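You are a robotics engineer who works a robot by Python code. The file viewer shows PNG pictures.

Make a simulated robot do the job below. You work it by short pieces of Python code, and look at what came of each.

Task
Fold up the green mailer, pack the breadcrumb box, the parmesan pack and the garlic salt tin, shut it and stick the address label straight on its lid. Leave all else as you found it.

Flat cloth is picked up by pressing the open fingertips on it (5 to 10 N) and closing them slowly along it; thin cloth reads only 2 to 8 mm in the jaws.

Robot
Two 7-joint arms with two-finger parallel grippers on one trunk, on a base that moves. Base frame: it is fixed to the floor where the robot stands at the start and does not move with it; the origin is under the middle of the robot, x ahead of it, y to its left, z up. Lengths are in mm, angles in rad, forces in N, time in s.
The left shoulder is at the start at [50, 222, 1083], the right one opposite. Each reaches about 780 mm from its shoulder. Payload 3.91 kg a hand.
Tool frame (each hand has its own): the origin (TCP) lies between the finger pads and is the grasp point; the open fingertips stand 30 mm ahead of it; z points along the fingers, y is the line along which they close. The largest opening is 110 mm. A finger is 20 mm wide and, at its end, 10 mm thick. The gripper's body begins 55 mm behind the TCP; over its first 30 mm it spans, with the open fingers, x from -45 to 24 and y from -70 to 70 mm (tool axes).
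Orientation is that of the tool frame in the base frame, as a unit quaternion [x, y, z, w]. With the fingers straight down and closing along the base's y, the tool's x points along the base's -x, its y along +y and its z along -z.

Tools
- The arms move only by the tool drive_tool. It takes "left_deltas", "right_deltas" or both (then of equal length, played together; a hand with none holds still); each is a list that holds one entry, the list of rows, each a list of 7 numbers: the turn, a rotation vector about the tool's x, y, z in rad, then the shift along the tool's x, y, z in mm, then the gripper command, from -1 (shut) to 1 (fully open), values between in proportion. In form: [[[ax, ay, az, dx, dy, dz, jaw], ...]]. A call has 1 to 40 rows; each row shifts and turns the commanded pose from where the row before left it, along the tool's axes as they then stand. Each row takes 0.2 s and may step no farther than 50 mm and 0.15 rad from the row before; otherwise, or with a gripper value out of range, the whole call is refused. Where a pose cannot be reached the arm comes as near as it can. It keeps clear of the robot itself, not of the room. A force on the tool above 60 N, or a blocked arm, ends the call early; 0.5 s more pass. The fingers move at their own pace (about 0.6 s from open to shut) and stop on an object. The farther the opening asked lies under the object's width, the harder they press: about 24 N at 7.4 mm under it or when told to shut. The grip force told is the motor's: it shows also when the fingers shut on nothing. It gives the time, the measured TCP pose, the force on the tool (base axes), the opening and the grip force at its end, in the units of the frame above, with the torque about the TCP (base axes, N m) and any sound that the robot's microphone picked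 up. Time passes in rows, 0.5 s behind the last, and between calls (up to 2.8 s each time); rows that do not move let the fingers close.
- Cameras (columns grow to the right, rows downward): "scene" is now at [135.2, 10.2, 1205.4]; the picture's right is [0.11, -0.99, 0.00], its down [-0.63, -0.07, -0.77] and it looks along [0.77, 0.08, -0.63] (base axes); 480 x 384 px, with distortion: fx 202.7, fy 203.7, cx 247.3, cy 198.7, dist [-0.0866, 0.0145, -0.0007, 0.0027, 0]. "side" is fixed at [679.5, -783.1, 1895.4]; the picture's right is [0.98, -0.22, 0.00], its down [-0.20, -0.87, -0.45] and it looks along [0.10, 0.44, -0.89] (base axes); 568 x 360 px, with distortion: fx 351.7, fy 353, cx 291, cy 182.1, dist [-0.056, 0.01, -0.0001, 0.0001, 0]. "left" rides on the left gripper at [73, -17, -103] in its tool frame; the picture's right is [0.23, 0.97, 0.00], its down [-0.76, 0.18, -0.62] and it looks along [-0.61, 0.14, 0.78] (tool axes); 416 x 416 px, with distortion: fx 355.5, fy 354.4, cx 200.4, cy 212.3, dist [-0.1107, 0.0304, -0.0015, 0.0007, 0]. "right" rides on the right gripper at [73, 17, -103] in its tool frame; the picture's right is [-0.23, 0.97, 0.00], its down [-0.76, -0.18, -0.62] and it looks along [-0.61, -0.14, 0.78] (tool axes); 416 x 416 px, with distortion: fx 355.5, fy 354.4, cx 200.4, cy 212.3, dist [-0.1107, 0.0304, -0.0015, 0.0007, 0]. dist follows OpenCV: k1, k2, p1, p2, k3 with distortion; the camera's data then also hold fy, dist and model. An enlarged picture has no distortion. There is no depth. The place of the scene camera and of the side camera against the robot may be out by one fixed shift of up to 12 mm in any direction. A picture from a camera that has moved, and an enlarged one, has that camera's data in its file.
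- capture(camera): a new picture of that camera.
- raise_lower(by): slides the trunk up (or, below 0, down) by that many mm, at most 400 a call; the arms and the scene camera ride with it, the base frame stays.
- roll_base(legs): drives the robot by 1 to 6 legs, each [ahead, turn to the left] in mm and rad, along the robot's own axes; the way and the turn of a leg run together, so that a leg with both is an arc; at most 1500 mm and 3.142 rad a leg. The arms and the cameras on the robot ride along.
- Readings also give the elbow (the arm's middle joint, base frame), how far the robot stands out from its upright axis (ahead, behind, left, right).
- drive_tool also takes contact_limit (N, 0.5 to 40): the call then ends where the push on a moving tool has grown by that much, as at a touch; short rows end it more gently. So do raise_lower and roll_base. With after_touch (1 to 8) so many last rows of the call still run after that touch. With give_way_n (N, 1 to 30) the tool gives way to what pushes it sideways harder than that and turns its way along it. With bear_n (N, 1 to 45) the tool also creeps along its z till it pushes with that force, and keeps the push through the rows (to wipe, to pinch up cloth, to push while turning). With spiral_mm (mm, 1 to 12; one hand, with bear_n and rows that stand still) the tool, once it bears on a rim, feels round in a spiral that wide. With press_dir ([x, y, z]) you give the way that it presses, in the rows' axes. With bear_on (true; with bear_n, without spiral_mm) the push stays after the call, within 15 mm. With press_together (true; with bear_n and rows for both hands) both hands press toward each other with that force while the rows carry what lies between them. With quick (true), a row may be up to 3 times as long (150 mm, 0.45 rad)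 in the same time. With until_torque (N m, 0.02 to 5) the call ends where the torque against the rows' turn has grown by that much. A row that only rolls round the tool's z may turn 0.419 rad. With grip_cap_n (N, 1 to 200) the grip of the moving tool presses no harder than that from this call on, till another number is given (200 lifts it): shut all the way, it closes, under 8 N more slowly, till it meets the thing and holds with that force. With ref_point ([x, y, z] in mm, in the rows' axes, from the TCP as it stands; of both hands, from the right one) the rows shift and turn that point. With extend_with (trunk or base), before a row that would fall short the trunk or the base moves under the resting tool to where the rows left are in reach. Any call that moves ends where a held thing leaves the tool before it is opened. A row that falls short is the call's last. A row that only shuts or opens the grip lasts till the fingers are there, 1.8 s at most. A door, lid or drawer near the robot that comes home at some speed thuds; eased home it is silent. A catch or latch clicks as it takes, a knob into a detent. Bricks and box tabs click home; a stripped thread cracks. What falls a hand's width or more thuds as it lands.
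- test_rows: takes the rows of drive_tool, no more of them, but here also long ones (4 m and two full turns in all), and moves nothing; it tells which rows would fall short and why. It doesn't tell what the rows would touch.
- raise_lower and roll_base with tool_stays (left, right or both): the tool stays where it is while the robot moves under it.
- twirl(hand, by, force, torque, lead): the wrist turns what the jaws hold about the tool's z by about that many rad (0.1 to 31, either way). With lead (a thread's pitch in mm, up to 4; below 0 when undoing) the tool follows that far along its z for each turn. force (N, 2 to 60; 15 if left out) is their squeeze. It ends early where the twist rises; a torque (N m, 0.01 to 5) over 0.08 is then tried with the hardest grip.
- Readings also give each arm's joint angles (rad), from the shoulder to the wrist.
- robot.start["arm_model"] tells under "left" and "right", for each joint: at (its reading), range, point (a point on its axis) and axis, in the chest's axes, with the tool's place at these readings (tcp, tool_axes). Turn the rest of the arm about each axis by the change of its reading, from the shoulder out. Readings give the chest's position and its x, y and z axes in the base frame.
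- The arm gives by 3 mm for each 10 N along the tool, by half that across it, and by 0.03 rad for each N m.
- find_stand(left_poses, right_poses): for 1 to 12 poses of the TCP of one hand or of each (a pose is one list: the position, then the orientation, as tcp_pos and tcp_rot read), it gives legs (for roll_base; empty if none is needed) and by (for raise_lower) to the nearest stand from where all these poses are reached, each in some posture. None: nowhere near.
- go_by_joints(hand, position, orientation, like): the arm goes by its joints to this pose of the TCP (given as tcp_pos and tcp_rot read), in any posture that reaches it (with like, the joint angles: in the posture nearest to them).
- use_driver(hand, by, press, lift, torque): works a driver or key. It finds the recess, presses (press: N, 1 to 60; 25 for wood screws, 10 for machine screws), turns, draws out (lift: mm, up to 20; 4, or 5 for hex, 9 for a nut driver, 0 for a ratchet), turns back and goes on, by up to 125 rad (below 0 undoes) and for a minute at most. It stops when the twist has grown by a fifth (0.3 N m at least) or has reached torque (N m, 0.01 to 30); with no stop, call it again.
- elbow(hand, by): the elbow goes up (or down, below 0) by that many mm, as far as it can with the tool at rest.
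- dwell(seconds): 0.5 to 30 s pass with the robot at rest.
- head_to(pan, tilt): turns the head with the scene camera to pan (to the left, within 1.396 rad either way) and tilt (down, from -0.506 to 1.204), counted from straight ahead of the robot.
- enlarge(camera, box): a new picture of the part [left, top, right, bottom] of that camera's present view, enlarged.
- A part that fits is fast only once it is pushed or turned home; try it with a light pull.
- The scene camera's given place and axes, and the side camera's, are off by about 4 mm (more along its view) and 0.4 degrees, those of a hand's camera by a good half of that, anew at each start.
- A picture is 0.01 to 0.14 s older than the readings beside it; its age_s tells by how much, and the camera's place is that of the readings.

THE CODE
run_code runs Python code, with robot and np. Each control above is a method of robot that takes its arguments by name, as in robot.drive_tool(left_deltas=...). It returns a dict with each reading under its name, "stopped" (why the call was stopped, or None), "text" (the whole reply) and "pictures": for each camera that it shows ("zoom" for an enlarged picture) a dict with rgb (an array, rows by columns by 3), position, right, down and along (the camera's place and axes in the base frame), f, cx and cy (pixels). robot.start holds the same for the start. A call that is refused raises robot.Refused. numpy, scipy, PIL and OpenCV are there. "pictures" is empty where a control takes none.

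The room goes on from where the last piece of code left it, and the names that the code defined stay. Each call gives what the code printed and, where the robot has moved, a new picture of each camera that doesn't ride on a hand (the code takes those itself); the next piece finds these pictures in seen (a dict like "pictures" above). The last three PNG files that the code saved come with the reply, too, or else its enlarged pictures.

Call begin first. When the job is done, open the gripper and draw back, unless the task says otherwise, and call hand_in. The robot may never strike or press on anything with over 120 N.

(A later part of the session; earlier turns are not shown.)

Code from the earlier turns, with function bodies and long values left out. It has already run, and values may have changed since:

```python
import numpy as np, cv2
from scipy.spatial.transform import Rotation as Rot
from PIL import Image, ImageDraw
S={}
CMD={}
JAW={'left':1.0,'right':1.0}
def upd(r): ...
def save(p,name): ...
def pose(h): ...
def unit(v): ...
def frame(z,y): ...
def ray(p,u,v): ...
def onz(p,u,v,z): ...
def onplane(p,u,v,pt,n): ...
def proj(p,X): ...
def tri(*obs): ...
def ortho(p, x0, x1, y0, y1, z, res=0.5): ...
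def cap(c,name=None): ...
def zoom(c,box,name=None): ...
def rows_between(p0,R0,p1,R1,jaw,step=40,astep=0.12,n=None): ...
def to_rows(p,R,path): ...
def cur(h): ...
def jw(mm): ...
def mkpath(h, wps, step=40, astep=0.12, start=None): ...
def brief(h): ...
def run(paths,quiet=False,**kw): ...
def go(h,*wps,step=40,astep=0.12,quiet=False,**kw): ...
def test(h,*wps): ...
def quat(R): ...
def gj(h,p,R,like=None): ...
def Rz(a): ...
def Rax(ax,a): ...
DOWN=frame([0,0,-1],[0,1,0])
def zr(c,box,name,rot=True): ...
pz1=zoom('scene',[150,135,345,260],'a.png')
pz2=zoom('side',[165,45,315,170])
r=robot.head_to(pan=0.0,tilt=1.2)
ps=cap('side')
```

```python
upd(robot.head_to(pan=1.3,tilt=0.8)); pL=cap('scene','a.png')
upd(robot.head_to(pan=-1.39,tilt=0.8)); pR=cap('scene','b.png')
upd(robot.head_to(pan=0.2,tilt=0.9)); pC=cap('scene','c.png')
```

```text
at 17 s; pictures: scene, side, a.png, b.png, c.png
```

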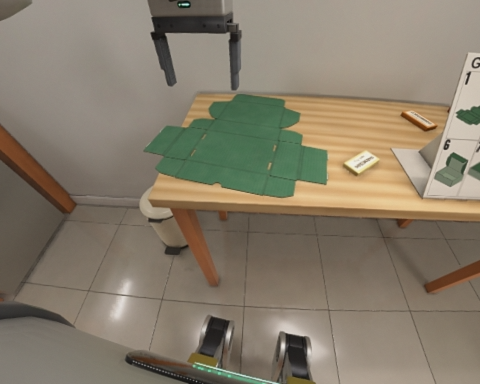

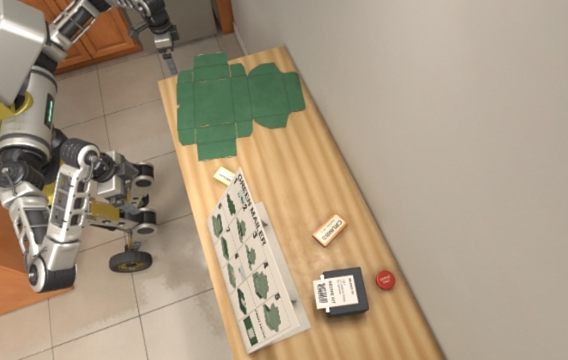

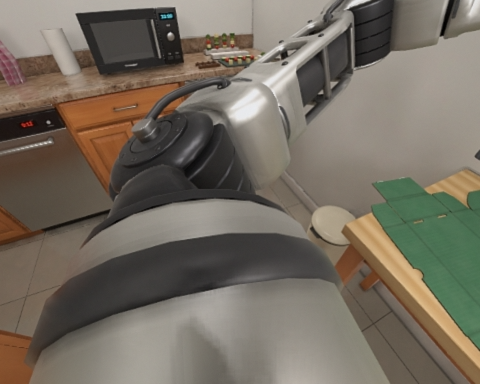

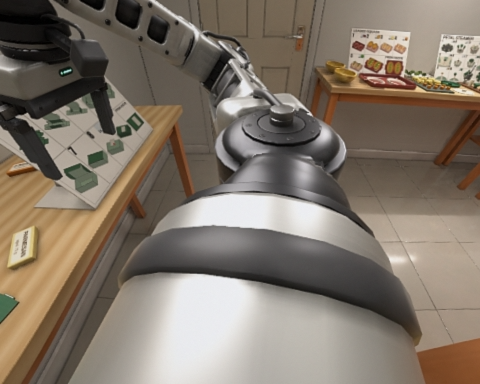

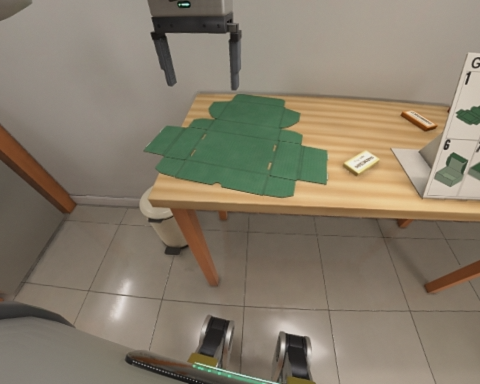

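```python
print('leg',onz(pC,213,284,0), 'knee',tri((pC,218,325),(ps,142,172)),tri((pC,294,343),(ps,143,214)))
p=cap('scene')
upd(robot.head_to(pan=-0.4,tilt=0.6)); p=cap('scene','a.png')
print(S['right_elbow'],S['left_elbow'])
print('card top', onplane(ps,241,168,[620,-320,0],[0.15,-1,0]))
```

```text
leg [401.37 273.04   0.  ] knee (array([171.21, 118.91, 464.44]), [3.4496823452936956, 3.449682345293817]) (array([ 172.49, -109.36,  487.86]), [2.653140501417158, 2.653140501417163])
[164.1, -498.6, 1094.9] [288.3, 373.9, 1171.8]
card top [ 648.01 -315.8  1078.67]
at 19 s; pictures: scene, side, a.png
```

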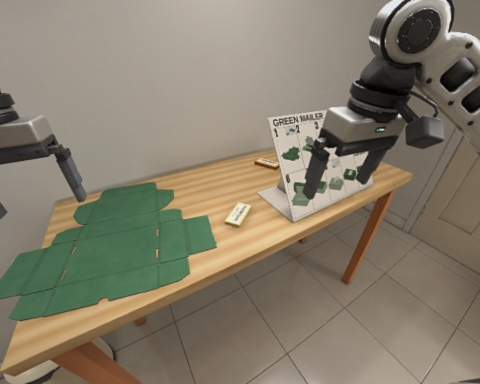

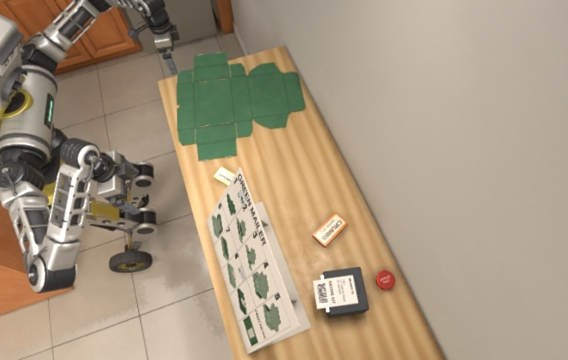

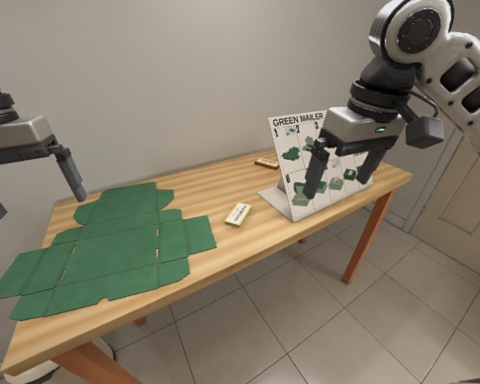

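```python
go('right',([320,-200,1080],Rax([0,1,0],-10)@DOWN))
r=upd(robot.raise_lower(by=50)); CMD.clear()
r=upd(robot.roll_base(legs=[[80,0],[0,1.0],[95,0],[0,-1.0]])); CMD.clear()
print(r['text'])
upd(robot.head_to(pan=0.15,tilt=0.85))
```

```text
>> right joints allow a turn about the tool's z of: [1.745, -4.363]
  right: p=[ 317.8 -201.7 1080.6] z=[ 0.17 -0.01 -0.98] y=[ 0.    1.   -0.01] F=[ 0.2 -0.2 -0.2] open=110.0 grip=0.1
     err [-2.2 -1.7  0.6] 0.006
t: 27.9
left_tcp_pos: [611.1, 249.8, 1111.4]
left_tcp_rot: [0.002, 1.0, -0.001, 0.0]
left_wrist_force: [-0.4, -0.4, -0.6]
left_wrist_torque: [-0.02, 0.03, -0.01]
left_opening: 109.9
left_finger_force: 0.2
left_joint angles: [1.911, 0.604, -1.52, 1.457, -1.312, 1.838, -2.244]
left_elbow: [425.2, 454.1, 1220.1]
right_tcp_pos: [451.0, -122.7, 1129.6]
right_tcp_rot: [0.002, 0.996, -0.002, 0.087]
right_wrist_force: [-0.6, 0.6, -0.3]
right_wrist_torque: [0.0, -0.02, -0.01]
right_opening: 110.0
right_finger_force: 0.1
right_joint angles: [1.876, 0.965, -1.166, 2.208, 1.955, -1.93, 1.328]
right_elbow: [352.4, -377.8, 1197.2]
trunk travel left (down, up): [-375.0, 107.0]
robot x, y, heading: [130.1, 82.7, -0.009]
stands out: [527.0, 293.0, 439.0, 522.0]
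chest position: [131.5, 81.6, 1133.2]
chest axes: [[1.0, -0.005, 0.0], [0.005, 1.0, -0.0001], [0.0001, 0.0001, 1.0]]
head pan, tilt: [-0.4, 0.6]
at 29 s; pictures: scene, side
```

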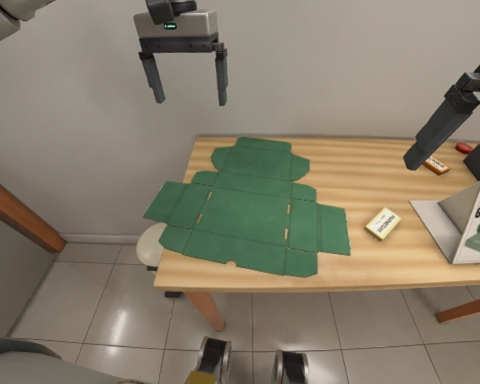

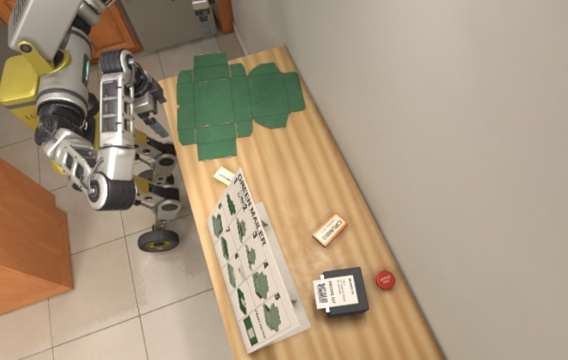

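```python
run({'right':mkpath('right',[([480,-90,900],DOWN,-1)]),'left':mkpath('left',[([560,200,900],DOWN,-1)])})
print(S['left_joint angles'],S['right_joint angles'])
def touch(h,to,lim=3,step=2,**kw):
    r=go(h,(to,),step=step,contact_limit=lim,**kw); return r
go('right',([480,-90,860],));go('left',([560,200,860],))
r=touch('right',[480,-90,835],3,1); print(r['text'][-400:])
r=touch('left',[560,200,835],3,1)
r=upd(robot.dwell(seconds=1)); brief('left');brief('right')
```

```text
>> left joints allow a turn about the tool's z of: [1.047, -4.887] | right joints allow a turn about the tool's z of: [1.745, -4.189]
  right: p=[478.1 -90.4 900.7] z=[ 0. -0. -1.] y=[ 0.  1. -0.] F=[ 0.1  0.3 -0.5] open=0.0 grip=16.7
  left: p=[559.1 199.  902.6] z=[ 0. -0. -1.] y=[0.01 1.   0.  ] F=[-1.2  0.1 -0.5] open=0.0 grip=17.1
     err [-0.9 -1.   2.6] 0.007
[1.545, 0.623, -1.684, 1.813, -1.625, 1.45, -1.948] [1.41, 0.888, -1.564, 2.182, 1.417, -1.532, 1.29]
  >> right joints allow a turn about the tool's z of: [1.745, -4.189]
  right: p=[480.2 -90.4 861. ] z=[ 0. -0. -1.] y=[ 0.  1. -0.] F=[ 0.1  0.6 -0.2] open=0.0 grip=16.6
  >> left joints allow a turn about the tool's z of: [1.047, -4.887]
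  left: p=[559.3 199.4 862. ] z=[ 0. -0. -1.] y=[0.01 1.   0.  ] F=[0.7 0.4 0.5] open=0.0 grip=16.7
  >> right joints allow a turn about the tool's z of: [1.745, -4.363] | stopped in row 10 (right hand): the force on the tool changed by as much as was asked; the commanded pose now lies on the row's line, as far along as the tool got
  STOPPED: stopped in row 10 (right hand): the force on the tool changed by as much as was asked; the commanded pose now lies on the row's line, as far along as the tool got
  right: p=[478.4 -90.3 852.9] z=[ 0.01 -0.   -1.  ] y=[ 0.  1. -0.] F=[0.2 1.  0.7] open=0.0 grip=16.9
     err [-1.6 -0.3 17.9] 0.006
111.0]
robot x, y, heading: [130.1, 82.7, -0.009]
stands out: [472.0, 293.0, 440.0, 498.0]
chest position: [132.5, 80.6, 1130.2]
chest axes: [[1.0, -0.0054, 0.0001], [0.0054, 1.0, 0.0], [-0.0001, 0.0, 1.0]]
head pan, tilt: [0.152, 0.852]
stopped in row 10 (right hand): the force on the tool changed by as much as was asked; the commanded pose now lies on the row's line, as far along as the tool got
  >> left joints allow a turn about the tool's z of: [1.047, -4.887] | stopped in row 11 (left hand): the force on the tool changed by as much as was asked; the commanded pose now lies on the row's line, as far along as the tool got
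  STOPPED: stopped in row 11 (left hand): the force on the tool changed by as much as was asked; the commanded pose now lies on the row's line, as far along as the tool got
  left: p=[560.2 200.8 853.3] z=[ 0. -0. -1.] y=[0.01 1.   0.  ] F=[ 0.2 -0.1  0.4] open=0.0 grip=17.4
     err [ 0.2  0.8 18.3] 0.007
  left: p=[560.3 200.8 853.3] z=[ 0. -0. -1.] y=[ 0.01  1.   -0.  ] F=[ 0.  -0.4  0.1] open=0.0 grip=17.2
  right: p=[478.4 -90.2 852.9] z=[ 0.01 -0.   -1.  ] y=[ 0.  1. -0.] F=[ 0.1 -0.4 -0.3] open=0.0 grip=16.6
at 39 s; pictures: scene, side
```

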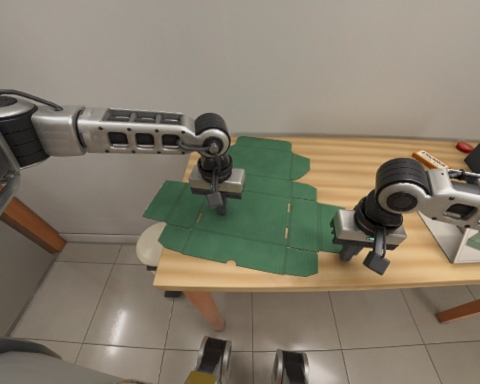

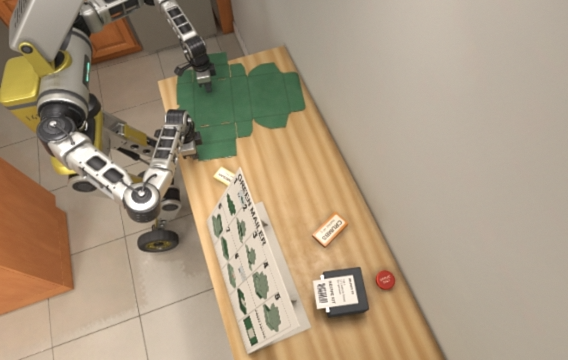

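```python
_run=run
def run(paths,quiet=False,**kw):
    n=max(len(v) for v in paths.values())
    for h in paths:
        paths[h]=list(paths[h])+[paths[h][-1]]*(n-len(paths[h]))
    for i in range(0,n,40):
        a={}
        for h,path in paths.items():
            p,R=cur(h); a[h+'_deltas']=[to_rows(p,R,path[i:i+40])]
        r=upd(robot.drive_tool(**a,**kw))
        for h,path in paths.items():
            q,Q,j=path[i:i+40][-1]; CMD[h]=(q,Q); JAW[h]=j
            if r['stopped'] or 'bear_n' in kw or 'give_way_n' in kw: CMD.pop(h)
        extra=[l for l in r['text'].split('\n') if not l.startswith(('t:','left_','right_','trunk travel','robot x','stands out','chest ','head pan','left joints allow','right joints allow'))]
        if extra: print('  >>',' | '.join(extra))
        if r['stopped']: break
    if not quiet:
        for h,path in paths.items():
            brief(h)
            p,R=pose(h); e=p-path[-1][0]; ea=np.linalg.norm(Rot.from_matrix(R.T@path[-1][1]).as_rotvec())
            if np.linalg.norm(e)>2.5 or ea>0.03: print('     err',e,round(ea,3))
    return r
for i in range(8):
    paths={}
    for h in ('left','right'):
        p,R=cur(h); paths[h]=[(p+[0,0,-0.5],R,-1)]*4
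    r=run(paths,quiet=True)
    print(i,[ (round(CMD[h][0][2],1),S[h+'_tcp_pos'][2],S[h+'_wrist_force']) for h in ('left','right')])
    if max(S['left_wrist_force'][2],S['right_wrist_force'][2])>12: break
zoom('scene',[190,160,270,230],'a.png');zoom('scene',[310,210,390,280],'b.png')
```

```text
0 [(np.float64(852.8), 853.3, [-0.1, 0.5, -0.1]), (np.float64(852.4), 852.9, [0.1, -0.8, 1.4])]
1 [(np.float64(852.3), 853.3, [1.8, 0.5, 1.6]), (np.float64(851.9), 852.8, [-1.2, -0.1, 3.1])]
2 [(np.float64(851.8), 853.3, [0.5, 0.2, 3.4]), (np.float64(851.4), 852.8, [-0.3, -0.2, 1.9])]
3 [(np.float64(851.3), 853.3, [0.8, 1.4, 5.3]), (np.float64(850.9), 852.8, [-0.6, -0.7, 5.9])]
4 [(np.float64(850.8), 853.3, [0.5, 0.3, 4.9]), (np.float64(850.4), 852.8, [-0.4, 0.3, 4.4])]
5 [(np.float64(850.3), 853.2, [-0.4, 0.6, 7.4]), (np.float64(849.9), 852.7, [-0.6, -1.1, 6.5])]
6 [(np.float64(849.8), 853.2, [0.5, -0.3, 6.8]), (np.float64(849.4), 852.7, [-0.7, -0.3, 6.6])]
7 [(np.float64(849.3), 853.2, [1.2, 0.6, 5.5]), (np.float64(848.9), 852.7, [-0.3, -0.4, 6.6])]
at 46 s; pictures: scene, side, a.png, b.png
```

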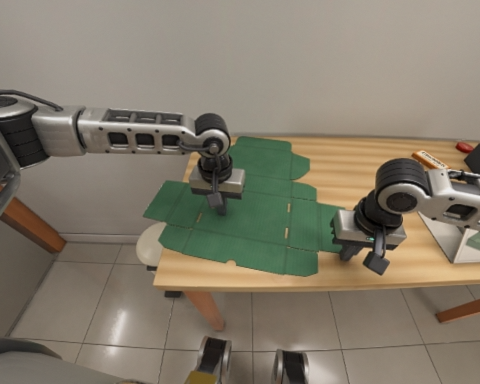

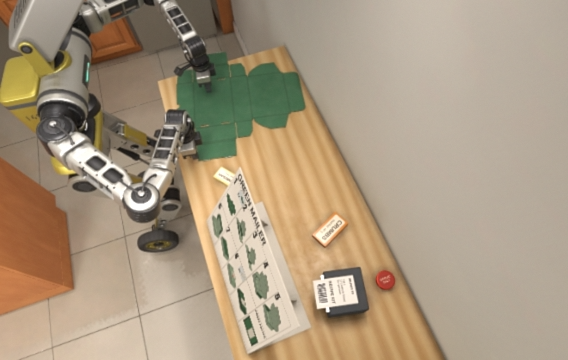

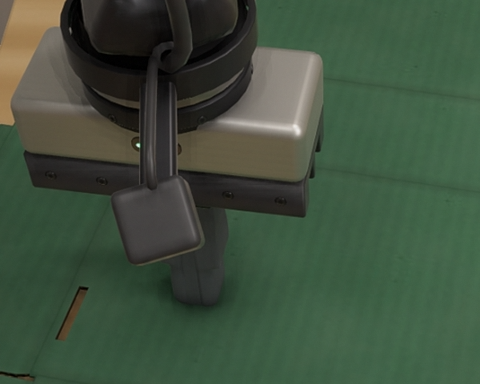

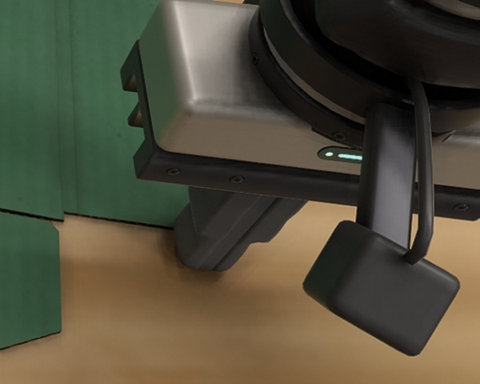

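```python
def probe(h,xy,z0=858,z1=845,R=DOWN):
    p,_=cur(h)
    go(h,([p[0],p[1],z0+8],),([xy[0],xy[1],z0+8],R),([xy[0],xy[1],z0],R),quiet=True)
    touch(h,[xy[0],xy[1],z1],4,1,quiet=True)
    p,R_=cur(h); run({h:[(p+[0,0,-2],R_,JAW[h])]*4},quiet=True)
    print(h,xy,S[h+'_tcp_pos'],S[h+'_wrist_force'])
probe('right',(460,-85))
probe('right',(560,-40))
probe('left',(412,240))
go('left',([412,240,900],),([500,330,1000],));go('right',([560,-40,900],),([450,-130,1000],))
```

```text
>> stopped in row 11 (right hand): the force on the tool changed by as much as was asked; the commanded pose now lies on the row's line, as far along as the tool got
right (460, -85) [458.7, -84.4, 850.2] [-0.3, -0.6, 4.6]
  >> stopped in row 8 (right hand): the force on the tool changed by as much as was asked; the commanded pose now lies on the row's line, as far along as the tool got
right (560, -40) [560.2, -39.7, 853.5] [0.2, -0.8, 3.4]
left (412, 240) [410.8, 239.9, 851.4] [0.7, 0.6, 8.3]
  left: p=[ 498.8  330.6 1006.3] z=[-0.  0. -1.] y=[-0.  1.  0.] F=[0.1 0.1 0.1] open=0.0 grip=17.5
     err [-1.2  0.6  6.3] 0.005
  right: p=[ 450.5 -130.3  999.7] z=[ 0.01  0.   -1.  ] y=[-0.  1.  0.] F=[-0.5  0.5 -0.1] open=0.0 grip=17.0
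at 64 s; pictures: scene, side
```

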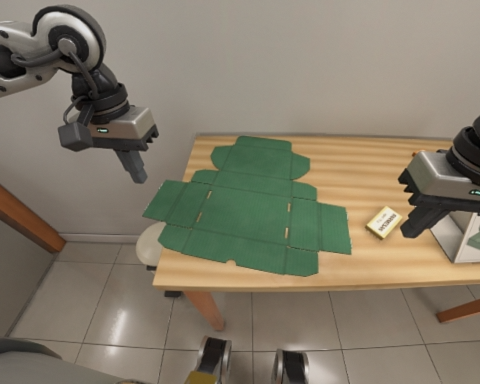

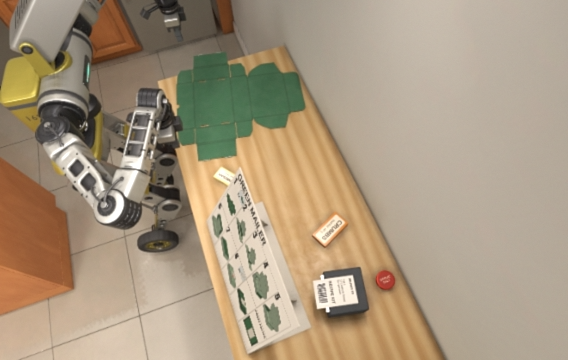

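```python
def run(paths,quiet=False,**kw):
    n=max(len(v) for v in paths.values())
    for h in paths:
        paths[h]=list(paths[h])+[paths[h][-1]]*(n-len(paths[h]))
    st={h:pose(h) for h in paths}
    for i in range(0,n,40):
        a={}
        for h,path in paths.items():
            a[h+'_deltas']=[to_rows(*st[h],path[i:i+40])]
        r=upd(robot.drive_tool(**a,**kw))
        for h,path in paths.items():
            q,Q,j=path[i:i+40][-1]; st[h]=(q,Q); JAW[h]=j
        extra=[l for l in r['text'].split('\n') if not l.startswith(('t:','left_','right_','trunk travel','robot x','stands out','chest ','head pan','left joints allow','right joints allow'))]
        if extra: print('  >>',' | '.join(extra)[:400])
        if r['stopped']: break
    if not quiet:
        for h,path in paths.items():
            brief(h)
            p,R=pose(h); e=p-path[-1][0]; ea=np.linalg.norm(Rot.from_matrix(R.T@path[-1][1]).as_rotvec())
            if np.linalg.norm(e)>2.5 or ea>0.03: print('     err',e,round(ea,3))
    return r
def cur(h): return pose(h)
CMD.clear()
ZT=820.3; ZB=823.3
def look_pose(h,target,dist,yaw,tilt=0):
    R=Rz(yaw)@Rax([0,1,0],tilt)@DOWN
    s=-1 if h=='left' else 1
    c=np.array([73,17*s,-103.]); a=unit([-0.61,-0.14*s,0.78]); dn=unit([-0.76,-0.18*s,-0.62])
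    d=unit(a-0.27*dn)
    return np.array(target)-R@d*dist-R@c,R
views={'left':[],'right':[]}
for yaw,dist,tilt in [(0,380,0),(-50,380,0),(-100,400,0),(-20,360,15),(25,380,-10)]:
    p,R=look_pose('left',[578,150,823],dist,yaw,tilt)
    go('left',(p,R,1)); upd(robot.dwell(seconds=0.5))
    im=cap('left'); views['left'].append((im,pose('left')))
go('left',([450,380,1030],DOWN))
for yaw,dist,tilt in [(0,380,0),(50,380,0),(100,400,0),(20,360,15),(-25,380,-10)]:
    p,R=look_pose('right',[578,150,823],dist,yaw,tilt)
    go('right',(p,R,1)); upd(robot.dwell(seconds=0.5))
    im=cap('right'); views['right'].append((im,pose('right')))
go('right',([450,-130,1030],DOWN))
Image.fromarray(np.vstack([np.hstack([ortho(v[0],480,680,0,300,ZB,1) for v in views[h]]) for h in views])).save('a.png')
```

```text
left: p=[ 502.   131.6 1066.2] z=[-0.01  0.   -1.  ] y=[0. 1. 0.] F=[-0.2 -0.1 -0.7] open=109.9 grip=0.0
     err [-0.52 -1.88 -1.98] 0.007
  left: p=[ 517.3  198.5 1067.6] z=[ 0. -0. -1.] y=[0.76 0.64 0.  ] F=[ 0.4 -0.2  0.2] open=109.9 grip=0.0
  >> left hand out of reach, approached as far as the arm can: row 3 (row 3: joint 6, 7 at its end (1 is at the shoulder); short by 5.0 mm and 0.052 rad)
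  left: p=[ 536.7  208.3 1074.8] z=[ 0.01  0.   -1.  ] y=[0.91 0.41 0.01] F=[ 0.   0.1 -0.5] open=109.9 grip=0.0
     err [-37.75 -26.9  -11.71] 0.602
  left: p=[ 565.5  137.6 1059.5] z=[-0.24  0.09 -0.97] y=[0.35 0.94 0.  ] F=[-0.4 -0.5  0. ] open=109.9 grip=0.1
  left: p=[ 479.2   86.  1054.2] z=[ 0.16  0.07 -0.99] y=[-0.43  0.9  -0.  ] F=[ 0.  -0.4 -0.6] open=109.9 grip=0.1
     err [0.17 0.38 2.85] 0.01
  left: p=[ 450.5  379.2 1028.6] z=[-0.  0. -1.] y=[ 0.  1. -0.] F=[ 0.4 -0.1 -0.6] open=109.9 grip=0.0
  right: p=[ 501.6  167.  1070.1] z=[-0.   -0.01 -1.  ] y=[-0.    1.   -0.01] F=[-0.1  0.4  0.3] open=110.1 grip=0.1
  right: p=[ 518.7  101.9 1065.5] z=[-0.  0. -1.] y=[-0.76  0.64  0.  ] F=[ 0.5 -0.7 -0.4] open=110.1 grip=0.0
     err [ 1.87 -0.9  -2.68] 0.004
  right: p=[ 576.4   65.8 1086.4] z=[-0. -0. -1.] y=[-0.98 -0.17  0.  ] F=[ 0.2 -0.2 -1.2] open=110.1 grip=0.1
  right: p=[ 565.3  163.7 1061.1] z=[-0.24 -0.09 -0.97] y=[-0.34  0.94 -0.  ] F=[-0.2  0.3  0. ] open=110.1 grip=0.1
     err [-1.41  2.1   1.46] 0.005
  right: p=[ 478.4  212.2 1050.4] z=[ 0.16 -0.08 -0.98] y=[ 0.42  0.91 -0.  ] F=[ 0.2 -0.4  0.3] open=110.1 grip=0.1
  right: p=[ 450.5 -129.7 1029.8] z=[-0.01  0.   -1.  ] y=[0. 1. 0.] F=[0.5 0.4 0. ] open=110.1 grip=0.1
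at 93 s; pictures: scene, side, a.png
```

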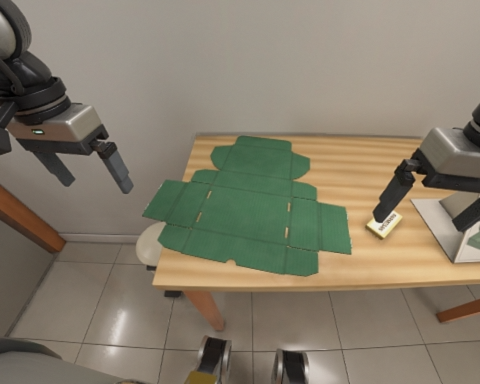

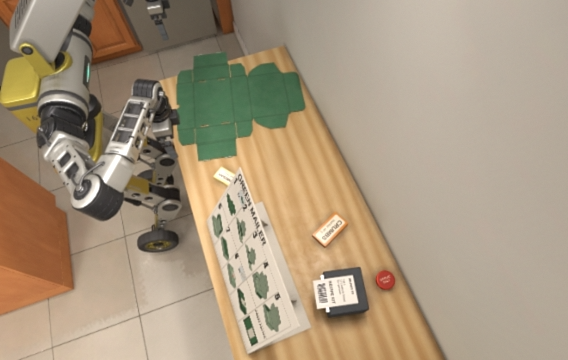

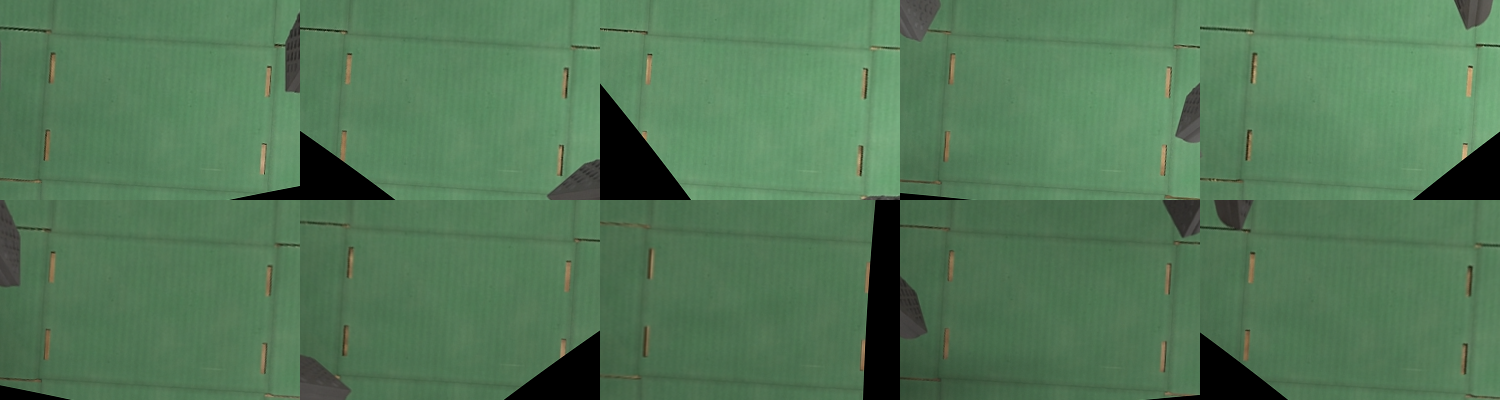

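```python
from scipy.optimize import least_squares
from scipy import ndimage as ndi
slots0=np.array([[613,248],[535,253],[599,31],[521,36.]])
def find_slots(p,guess,z=ZB,rad=(28,16)):
    out=[]
    for k,(x,y) in enumerate(guess):
        res=0.25
        im=ortho(p,x-rad[0],x+rad[0],y-rad[1],y+rad[1],z,res).astype(float)
        if (im.sum(2)==0).mean()>0.0 and (im[20:-20,25:-25].sum(2)==0).any(): continue
        g=(im[...,1]-im[...,0])
        bg=np.median(g); m=g<bg*0.45
        lab,n=ndi.label(m); best=None
        for i in range(1,n+1):
            rr,cc=np.nonzero(lab==i)
            L=(rr.max()-rr.min())*res; W=(cc.max()-cc.min())*res
            if 26<L<37 and 3<W<10: best=(rr.mean(),cc.mean(),L,W)
        if best:
            X=[x+rad[0]-best[0]*res,y+rad[1]-best[1]*res,z]; out.append((k,proj(p,X)[0],X))
    return out
obs=[]
for h in views:
    for im,(tp,tR) in views[h]:
        for k,uv,X in find_slots(im,slots0): obs.append((h,im,k,uv))
sv=[]
for pan,tilt in [(0.15,0.85),(0.5,0.7),(-0.2,1.0)]:
    upd(robot.head_to(pan=pan,tilt=tilt)); p=cap('scene'); uv=proj(p,np.c_[slots0,[ZB]*4]); c=uv.mean(0)
    pz=zoom('scene',[c[0]-65,c[1]-52,c[0]+65,c[1]+52]); sv.append(pz)
    f=find_slots(pz,slots0+[5,3],rad=(32,22)); print('scene',[(k,np.round(X[:2],1)) for k,uv,X in f])
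    for k,uv,X in f: obs.append(('scene',pz,k,uv))
upd(robot.head_to(pan=0.15,tilt=0.85))
pz=zoom('side',[160,65,270,140]); f=find_slots(pz,slots0+[8,5],rad=(32,22)); print('side',[(k,np.round(X[:2],1)) for k,uv,X in f])
for k,uv,X in f: obs.append(('side',pz,k,uv))
def corr(p,c,sh=None):
    q=dict(p); M=np.c_[p['right'],p['down'],p['along']]
    q['position']=np.array(p['position'])+M@c[:3]+(0 if sh is None else sh)
    M2=M@Rot.from_rotvec(c[3:6]).as_matrix()
    q['right'],q['down'],q['along']=M2.T; return q
names=['left','right','scene','side']
def unpack(x): return {n:x[6*i:6*i+6] for i,n in enumerate(names)},x[24:27],x[27:].reshape(4,2)
def resid(x):
    C,sh,sl=unpack(x); r=[]
    for n,p,k,uv in obs:
        q=corr(p,C[n],sh if n in('scene','side') else None); r+=list((onz(q,*uv,ZB)[:2]-sl[k])/0.6)
    for n in names:
        s=0.55 if n in('left','right') else 1
        r+=list(C[n][:3]/(3*s))+list(C[n][3:]/(0.005*s))
    r+=list(sh/7); return np.array(r)
sol=least_squares(resid,np.r_[np.zeros(27),slots0.ravel()],x_scale=np.r_[[1,1,1,.002,.002,.002]*4,np.ones(11)])
CAL,SH,SL=unpack(sol.x); print(len(obs),{n:(CAL[n][:3],np.degrees(CAL[n][3:])) for n in CAL},SH,SL)
print('rms',np.sqrt(np.mean(resid(sol.x)[:2*len(obs)]**2))*0.6)
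```

```text
scene [(0, array([615.2, 252.9])), (1, array([537.1, 257.7])), (2, array([602.1,  33.9])), (3, array([523.7,  38.6]))]
scene [(0, array([613.9, 250.4])), (1, array([536., 255.])), (2, array([601.1,  31.7])), (3, array([522.9,  36.3]))]
scene [(0, array([617.8, 255.4])), (1, array([539.3, 260.3])), (2, array([604.1,  35.9])), (3, array([525.6,  40.6]))]
side [(0, array([623.4, 251.5])), (1, array([545.6, 256. ])), (2, array([610.5,  33.2])), (3, array([532.3,  37.8]))]
49 {'left': (array([ 1.42,  1.42, -0.13]), array([-0.22,  0.07, -0.  ])), 'right': (array([ 1.62, -0.44, -0.45]), array([-0.08,  0.12,  0.01])), 'scene': (array([ 2.11, -2.01,  3.11]), array([0.2 , 0.16, 0.02])), 'side': (array([-1.75, -0.88,  0.51]), array([-0.08, -0.22,  0.14]))} [-3.32  2.46 -3.67] [[614.38 251.12]
 [536.8  255.89]
 [601.15  34.03]
 [523.19  38.87]]
rms 0.5416187920957336
at 97 s; pictures: scene, side, 122_zoom.png, 125_zoom.png, 127_zoom.png
```

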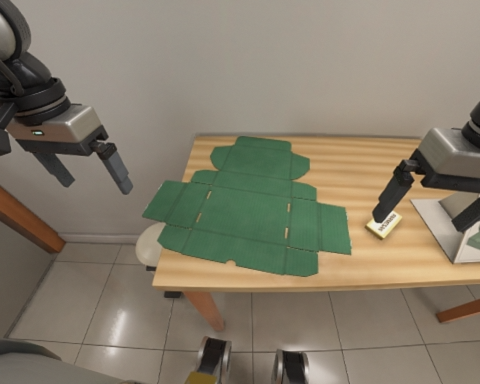

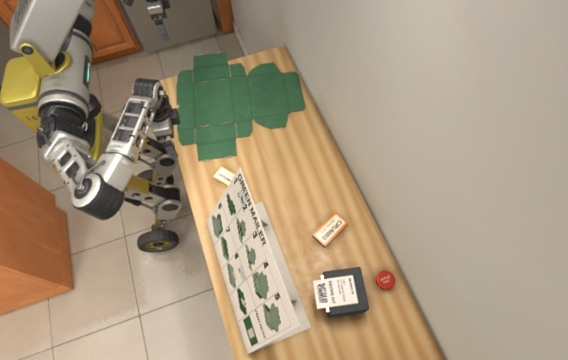

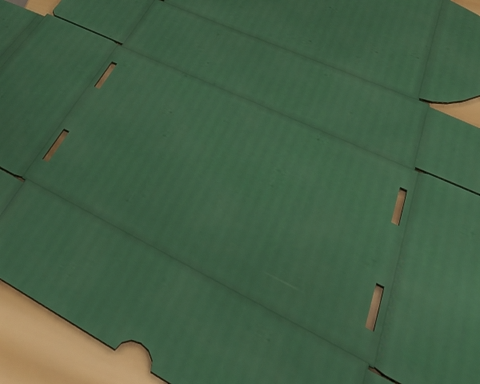

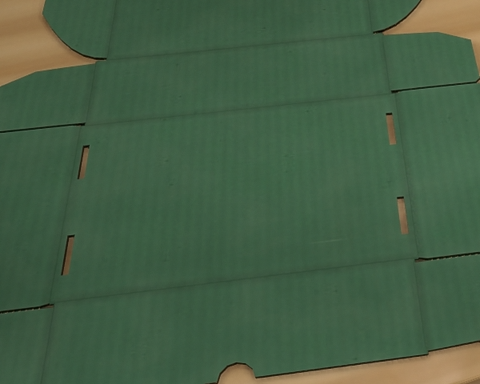

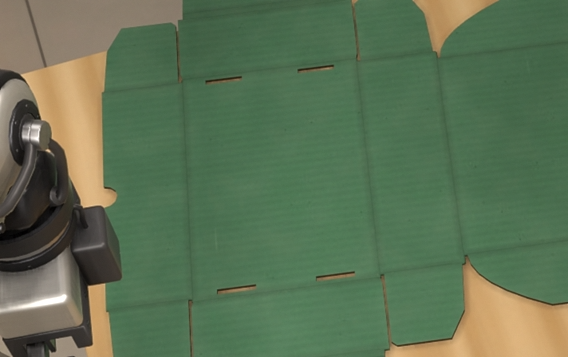

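```python
def fix(p,c): return corr(p,CAL[c],SH if c in('scene','side') else None)
def cap(c,name=None):
    p=fix(robot.capture(camera=c)['pictures'][c],c)
    if name: save(p,name)
    return p
def zoom(c,box,name=None):
    p=fix(robot.enlarge(camera=c,box=[float(b) for b in box])['pictures']['zoom'],c)
    if name: save(p,name)
    return p
BOX={'c':np.r_[SL.mean(0),ZB],'a':-3.52}
def BR(): return Rz(BOX['a'])
def B(u,v,w=0): return BOX['c']+BR()@np.array([u,v,w],float)
def Bd(*d): return BR()@np.array(d,float)
def toB(X): return BR().T@(np.array(X)-BOX['c'])
def orthoB(p,u0,u1,v0,v1,w=0,res=0.5,grid=10,name=None):
    us=np.arange(u1,u0,-res); vs=np.arange(v1,v0,-res)
    U,V=np.meshgrid(us,vs,indexing='ij')
    X=BOX['c']+np.c_[U.ravel(),V.ravel(),np.full(U.size,w)]@BR().T
    uv=proj(p,X).astype(np.float32)
    im=Image.fromarray(cv2.remap(p['rgb'],uv[:,0].reshape(U.shape),uv[:,1].reshape(U.shape),cv2.INTER_CUBIC))
    d=ImageDraw.Draw(im)
    if grid:
        for u in np.arange(np.ceil(u0/grid)*grid,u1,grid):
            for v in np.arange(np.ceil(v0/grid)*grid,v1,grid):
                d.point([((v1-v)/res,(u1-u)/res)],fill=(255,255,0))
            if u%(2*grid)==0: d.text((2,(u1-u)/res-5),str(int(u)),fill=(255,0,0))
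        for v in np.arange(np.ceil(v0/grid)*grid,v1,grid):
            if v%(2*grid)==0: d.text(((v1-v)/res-8,2),str(int(v)),fill=(255,0,0))
    if name: im.save(name)
    return im
go('right',([430,-160,1030],DOWN))
pz=zoom('scene',[135,125,360,290])
orthoB(pz,-160,370,-280,280,0,0.5,10,'a.png')
pz=zoom('side',[170,85,270,165])
orthoB(pz,-150,160,-275,0,0,0.3,10,'b.png')
pz=zoom('side',[225,55,315,135])
orthoB(pz,130,365,-180,180,0,0.3,10,'c.png')
```

```text
right: p=[ 430.1 -161.1 1027.7] z=[ 0.  0. -1.] y=[-0.01  1.   -0.  ] F=[-0.4  1.2 -0.6] open=110.1 grip=0.0
     err [ 0.1 -1.1 -2.3] 0.008
at 98 s; pictures: scene, side, a.png, b.png, c.png
```

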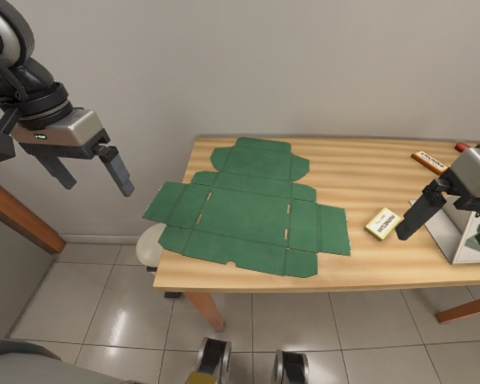

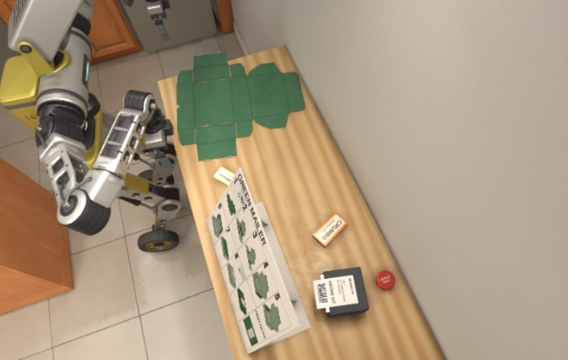

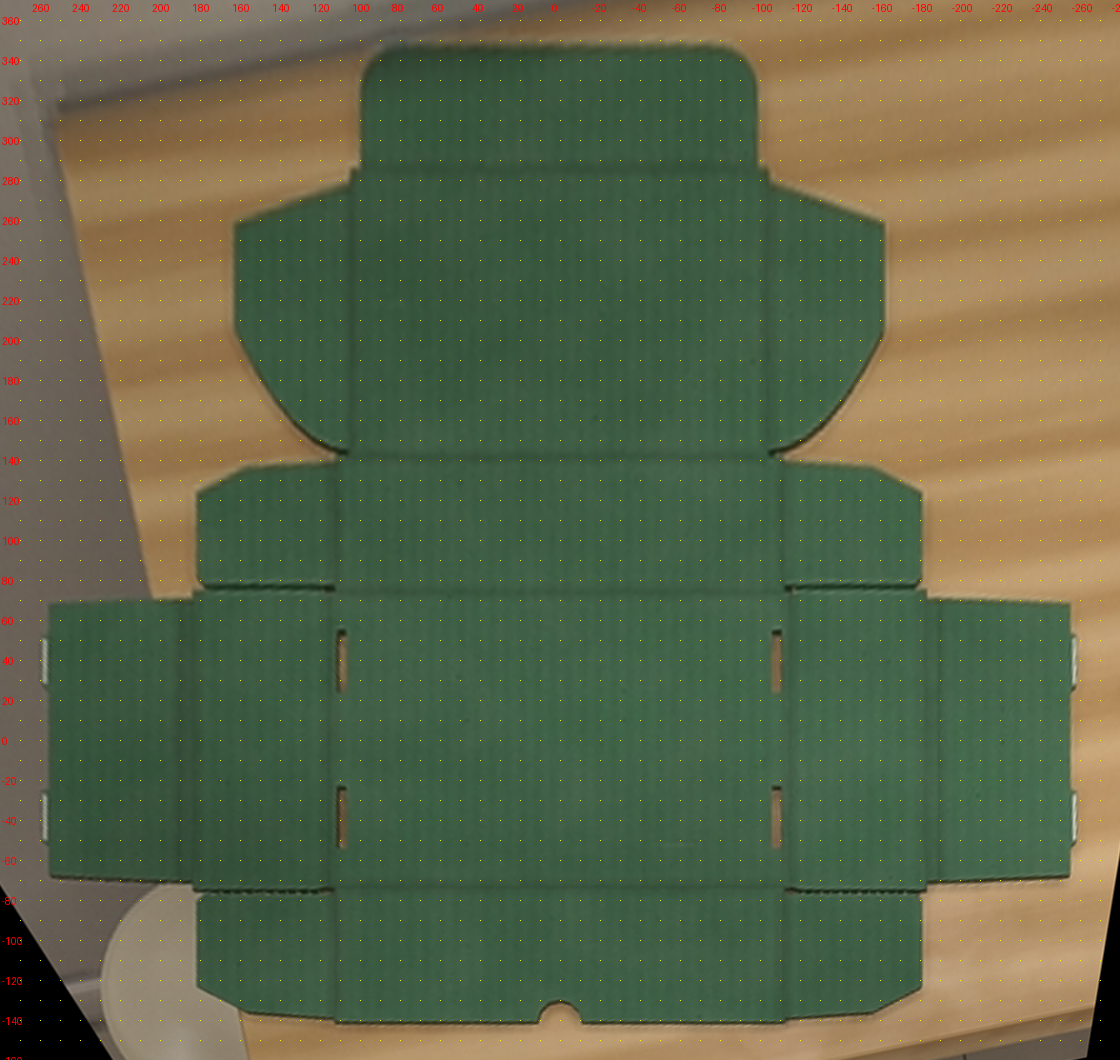

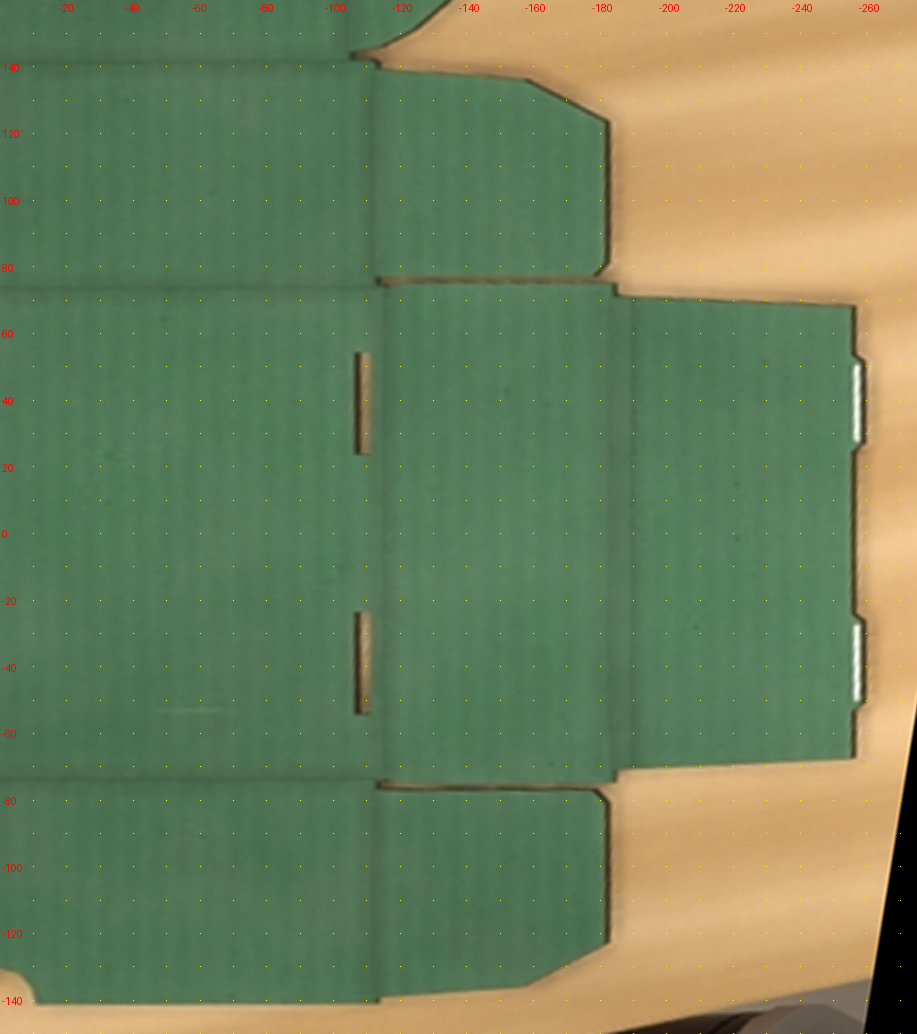

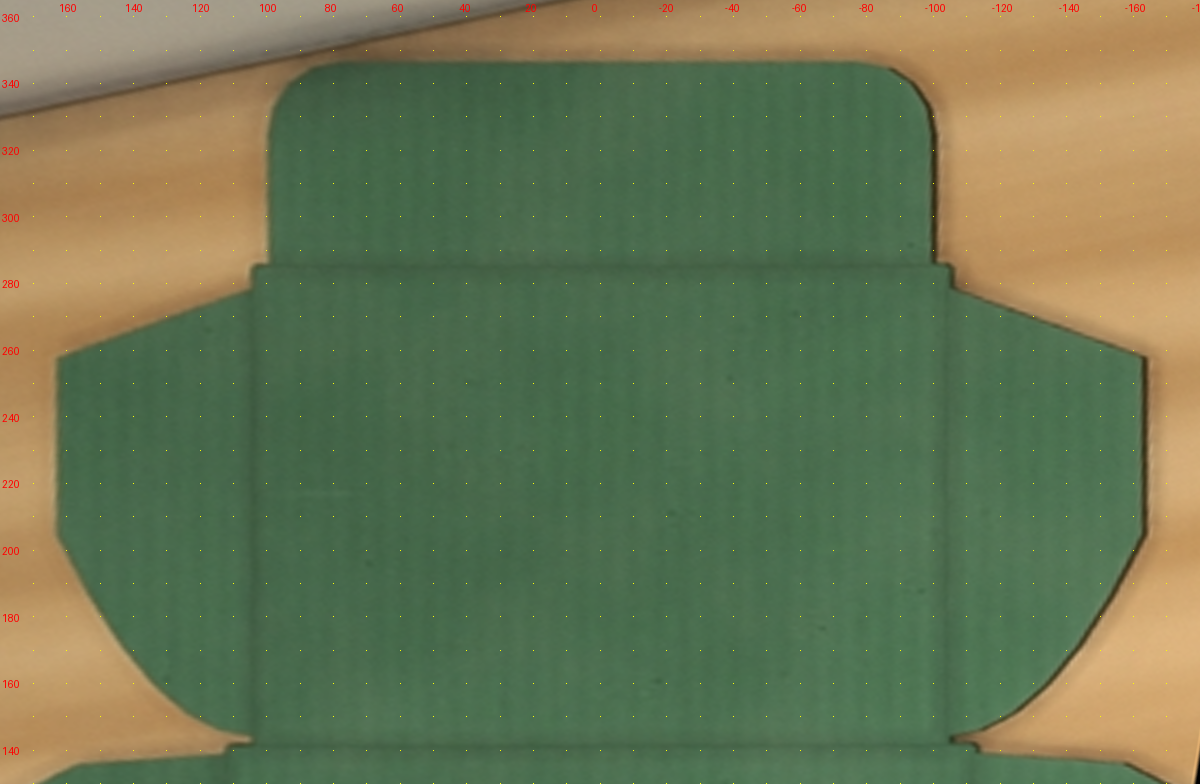

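```python
lib3=r'''
def ori(z,x):
    z=unit(z); x=np.array(x,float); x=unit(x-z*(x@z)); return np.c_[x,np.cross(z,x),z]
def oriB(z,x): return ori(Bd(*z),Bd(*x))
def sd(a): return np.sin(np.radians(a))
def cd(a): return np.cos(np.radians(a))
def tcp(tip,R,off=(0,0,30)): return np.array(tip)-R@np.array(off,float)
def tip(h,off=(0,0,30)):
    p,R=pose(h); return toB(p+R@np.array(off,float))
def FB(h): return BR().T@np.array(S[h+'_wrist_force'])
ANG=dict(F=0,K=0,L=0,T=0,FL=0,FR=0,KL=0,KR=0,DL=0,DR=0,OL=0,OR=0,SL=0,SR=0,IL=0,IR=0)
def hinge(pt,ax,a):
    T=np.eye(4); T[:3,:3]=Rax(ax,a); T[:3,3]=np.array(pt)-T[:3,:3]@np.array(pt); return T
def panels(A):
    w=-1.5; P={}
    def add(n,T,pts): P[n]=(np.c_[np.array(pts,float),np.full(len(pts),w),np.ones(len(pts))]@T.T)[:,:3]
    I=np.eye(4); add('base',I,[(-73.7,-115),(-73.7,115),(73.7,115),(73.7,-115)])
    TF=hinge((-73.7,0,w),(0,1,0),A['F']); add('F',TF,[(-73.7,-112),(-141,-112),(-141,112),(-73.7,112)])
    TK=hinge((73.7,0,w),(0,-1,0),A['K']); add('K',TK,[(73.7,-112),(141.5,-112),(141.5,112),(73.7,112)])
    TL=TK@hinge((141.5,0,w),(0,-1,0),A['L']); add('L',TL,[(141.5,-104),(285.5,-104),(285.5,104),(141.5,104)])
    add('T',TL@hinge((285.5,0,w),(0,-1,0),A['T']),[(285.5,-99.5),(328,-99.5),(341,-93),(346.5,-80),(346.5,80),(341,93),(328,99.5),(285.5,99.5)])
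    for s,n in((1,'L'),(-1,'R')):
        ear=[(76.5,112),(76.5,177),(81,181),(123,181),(136,157),(139,112)]
        add('F'+n,TF@hinge((0,s*112,w),(s,0,0),A['F'+n]),[(-a,s*b) for a,b in ear])
        add('K'+n,TK@hinge((0,s*112,w),(s,0,0),A['K'+n]),[(a,s*b) for a,b in ear])
        add('D'+n,TL@hinge((0,s*104,w),(s,0,0),A['D'+n]),[(a,s*b) for a,b in[(144,104),(150,122),(165,137),(180,149),(205,163),(258,163),(278,104)]])
        TO=hinge((0,s*115,w),(s,0,0),A['O'+n]); add('O'+n,TO,[(-75,s*115),(-75,s*183.3),(75,s*183.3),(75,s*115)])
        TS=TO@hinge((0,s*183.3,w),(s,0,0),A['S'+n]); TI=TS@hinge((0,s*190,w),(s,0,0),A['I'+n])
        add('I'+n,TI,[(-71,s*190),(-68,s*255.5),(68,s*255.5),(71,s*190)])
    return P
def overlay(p,name,A=None,only=None,scale=2,pts=None):
    im=Image.fromarray(p['rgb']); im=im.resize((im.width*scale,im.height*scale),Image.BICUBIC); d=ImageDraw.Draw(im)
    for n,q in panels(A or ANG).items():
        if only and n not in only: continue
        q=np.r_[q,q[:1]]; q=np.concatenate([np.linspace(a,b,6) for a,b in zip(q[:-1],q[1:])])
        uv=(proj(p,BOX['c']+q@BR().T)+0.5)*scale-0.5; d.line([tuple(x) for x in uv],fill=(255,255,0),width=1)
    if pts is not None:
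        for uv in (proj(p,pts)+0.5)*scale-0.5: d.ellipse([uv[0]-3,uv[1]-3,uv[0]+3,uv[1]+3],outline=(255,0,0))
    im.save(name)
def zoomat(c,X,half,name=None):
    p=cap(c); uv=proj(p,X)[0]; H,W=p['rgb'].shape[:2]; hh=half*H/W
    x=np.clip(uv[0],half,W-half); y=np.clip(uv[1],hh,H-hh)
    return zoom(c,[x-half,y-hh,x+half,y+hh],name)
def big(p,name,s=2):
    im=Image.fromarray(p['rgb']); im.resize((im.width*s,im.height*s),Image.BICUBIC).save(name)
def press(h,n=15,d=(0,0,-1),rows=6):
    p,R=pose(h)
    return run({h:[(p,R,JAW[h])]*rows},bear_n=n,bear_on=True,press_dir=[float(x) for x in R.T@np.array(d,float)])
'''
open('lib3.py','w').write(lib3); exec(lib3)
RHL=oriB((0,-sd(35),-cd(35)),(0,-1,0))
pHL=tcp(B(15,60,0),RHL,(-10,0,30))
RD=oriB((0,0,-1),(-1,0,0))
test('left',(pHL+[0,0,100],RHL),(pHL,))
go('left',(pHL+[0,0,100],RHL,-1),(pHL+[0,0,10],))
touch('left',pHL+[0,0,-6],4,1.5)
print(tip('left',(-10,0,30)))
press('left',15)
go('right',(tcp(B(-160,-45,60),RD),RD,-1),(tcp(B(-160,-45,5),RD),))
touch('right',tcp(B(-160,-45,-6),RD),3,1); print(tip('right')); brief('left')
overlay(zoomat('scene',B(0,0,0),110),'a.png')
```

```text
5 rows: every row is in reach
  left: p=[586.7 213.5 862.7] z=[-0.04 -0.57 -0.82] y=[-1.    0.07  0.  ] F=[ 0.2  1.2 -0.7] open=0.0 grip=18.5
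  >> stopped in row 11 (left hand): the force on the tool changed by as much as was asked; the commanded pose now lies on the row's line, as far along as the tool got
  left: p=[588.5 210.5 853.2] z=[-0.04 -0.57 -0.82] y=[-1.    0.06  0.  ] F=[0.3 0.8 0. ] open=0.0 grip=18.7
     err [ 0.41 -2.44  5.59] 0.003
[15.51 57.73 -0.45]
  left: p=[588.4 210.7 852.9] z=[-0.04 -0.57 -0.82] y=[-1.    0.07 -0.  ] F=[-3.5  3.3 15.8] open=0.0 grip=18.8
  right: p=[409.3 111.4 859.2] z=[ 0. -0. -1.] y=[ 0.06  1.   -0.  ] F=[-0.4 -0.4  0. ] open=0.0 grip=17.3
     err [2.88 1.52 0.9 ] 0.004
  >> stopped in row 13 (right hand): the force on the tool changed by as much as was asked; the commanded pose now lies on the row's line, as far along as the tool got
  right: p=[406.6 111.1 850.8] z=[-0. -0. -1.] y=[ 0.06  1.   -0.  ] F=[0.6 0.1 1. ] open=0.0 grip=17.1
     err [0.18 1.22 3.5 ] 0.002
[-159.89  -43.84   -2.5 ]
  left: p=[588.5 210.7 852.9] z=[-0.04 -0.57 -0.82] y=[-1.    0.07 -0.  ] F=[-4.5  2.  14.5] open=0.0 grip=19.3
at 112 s; pictures: scene, side, a.png
```

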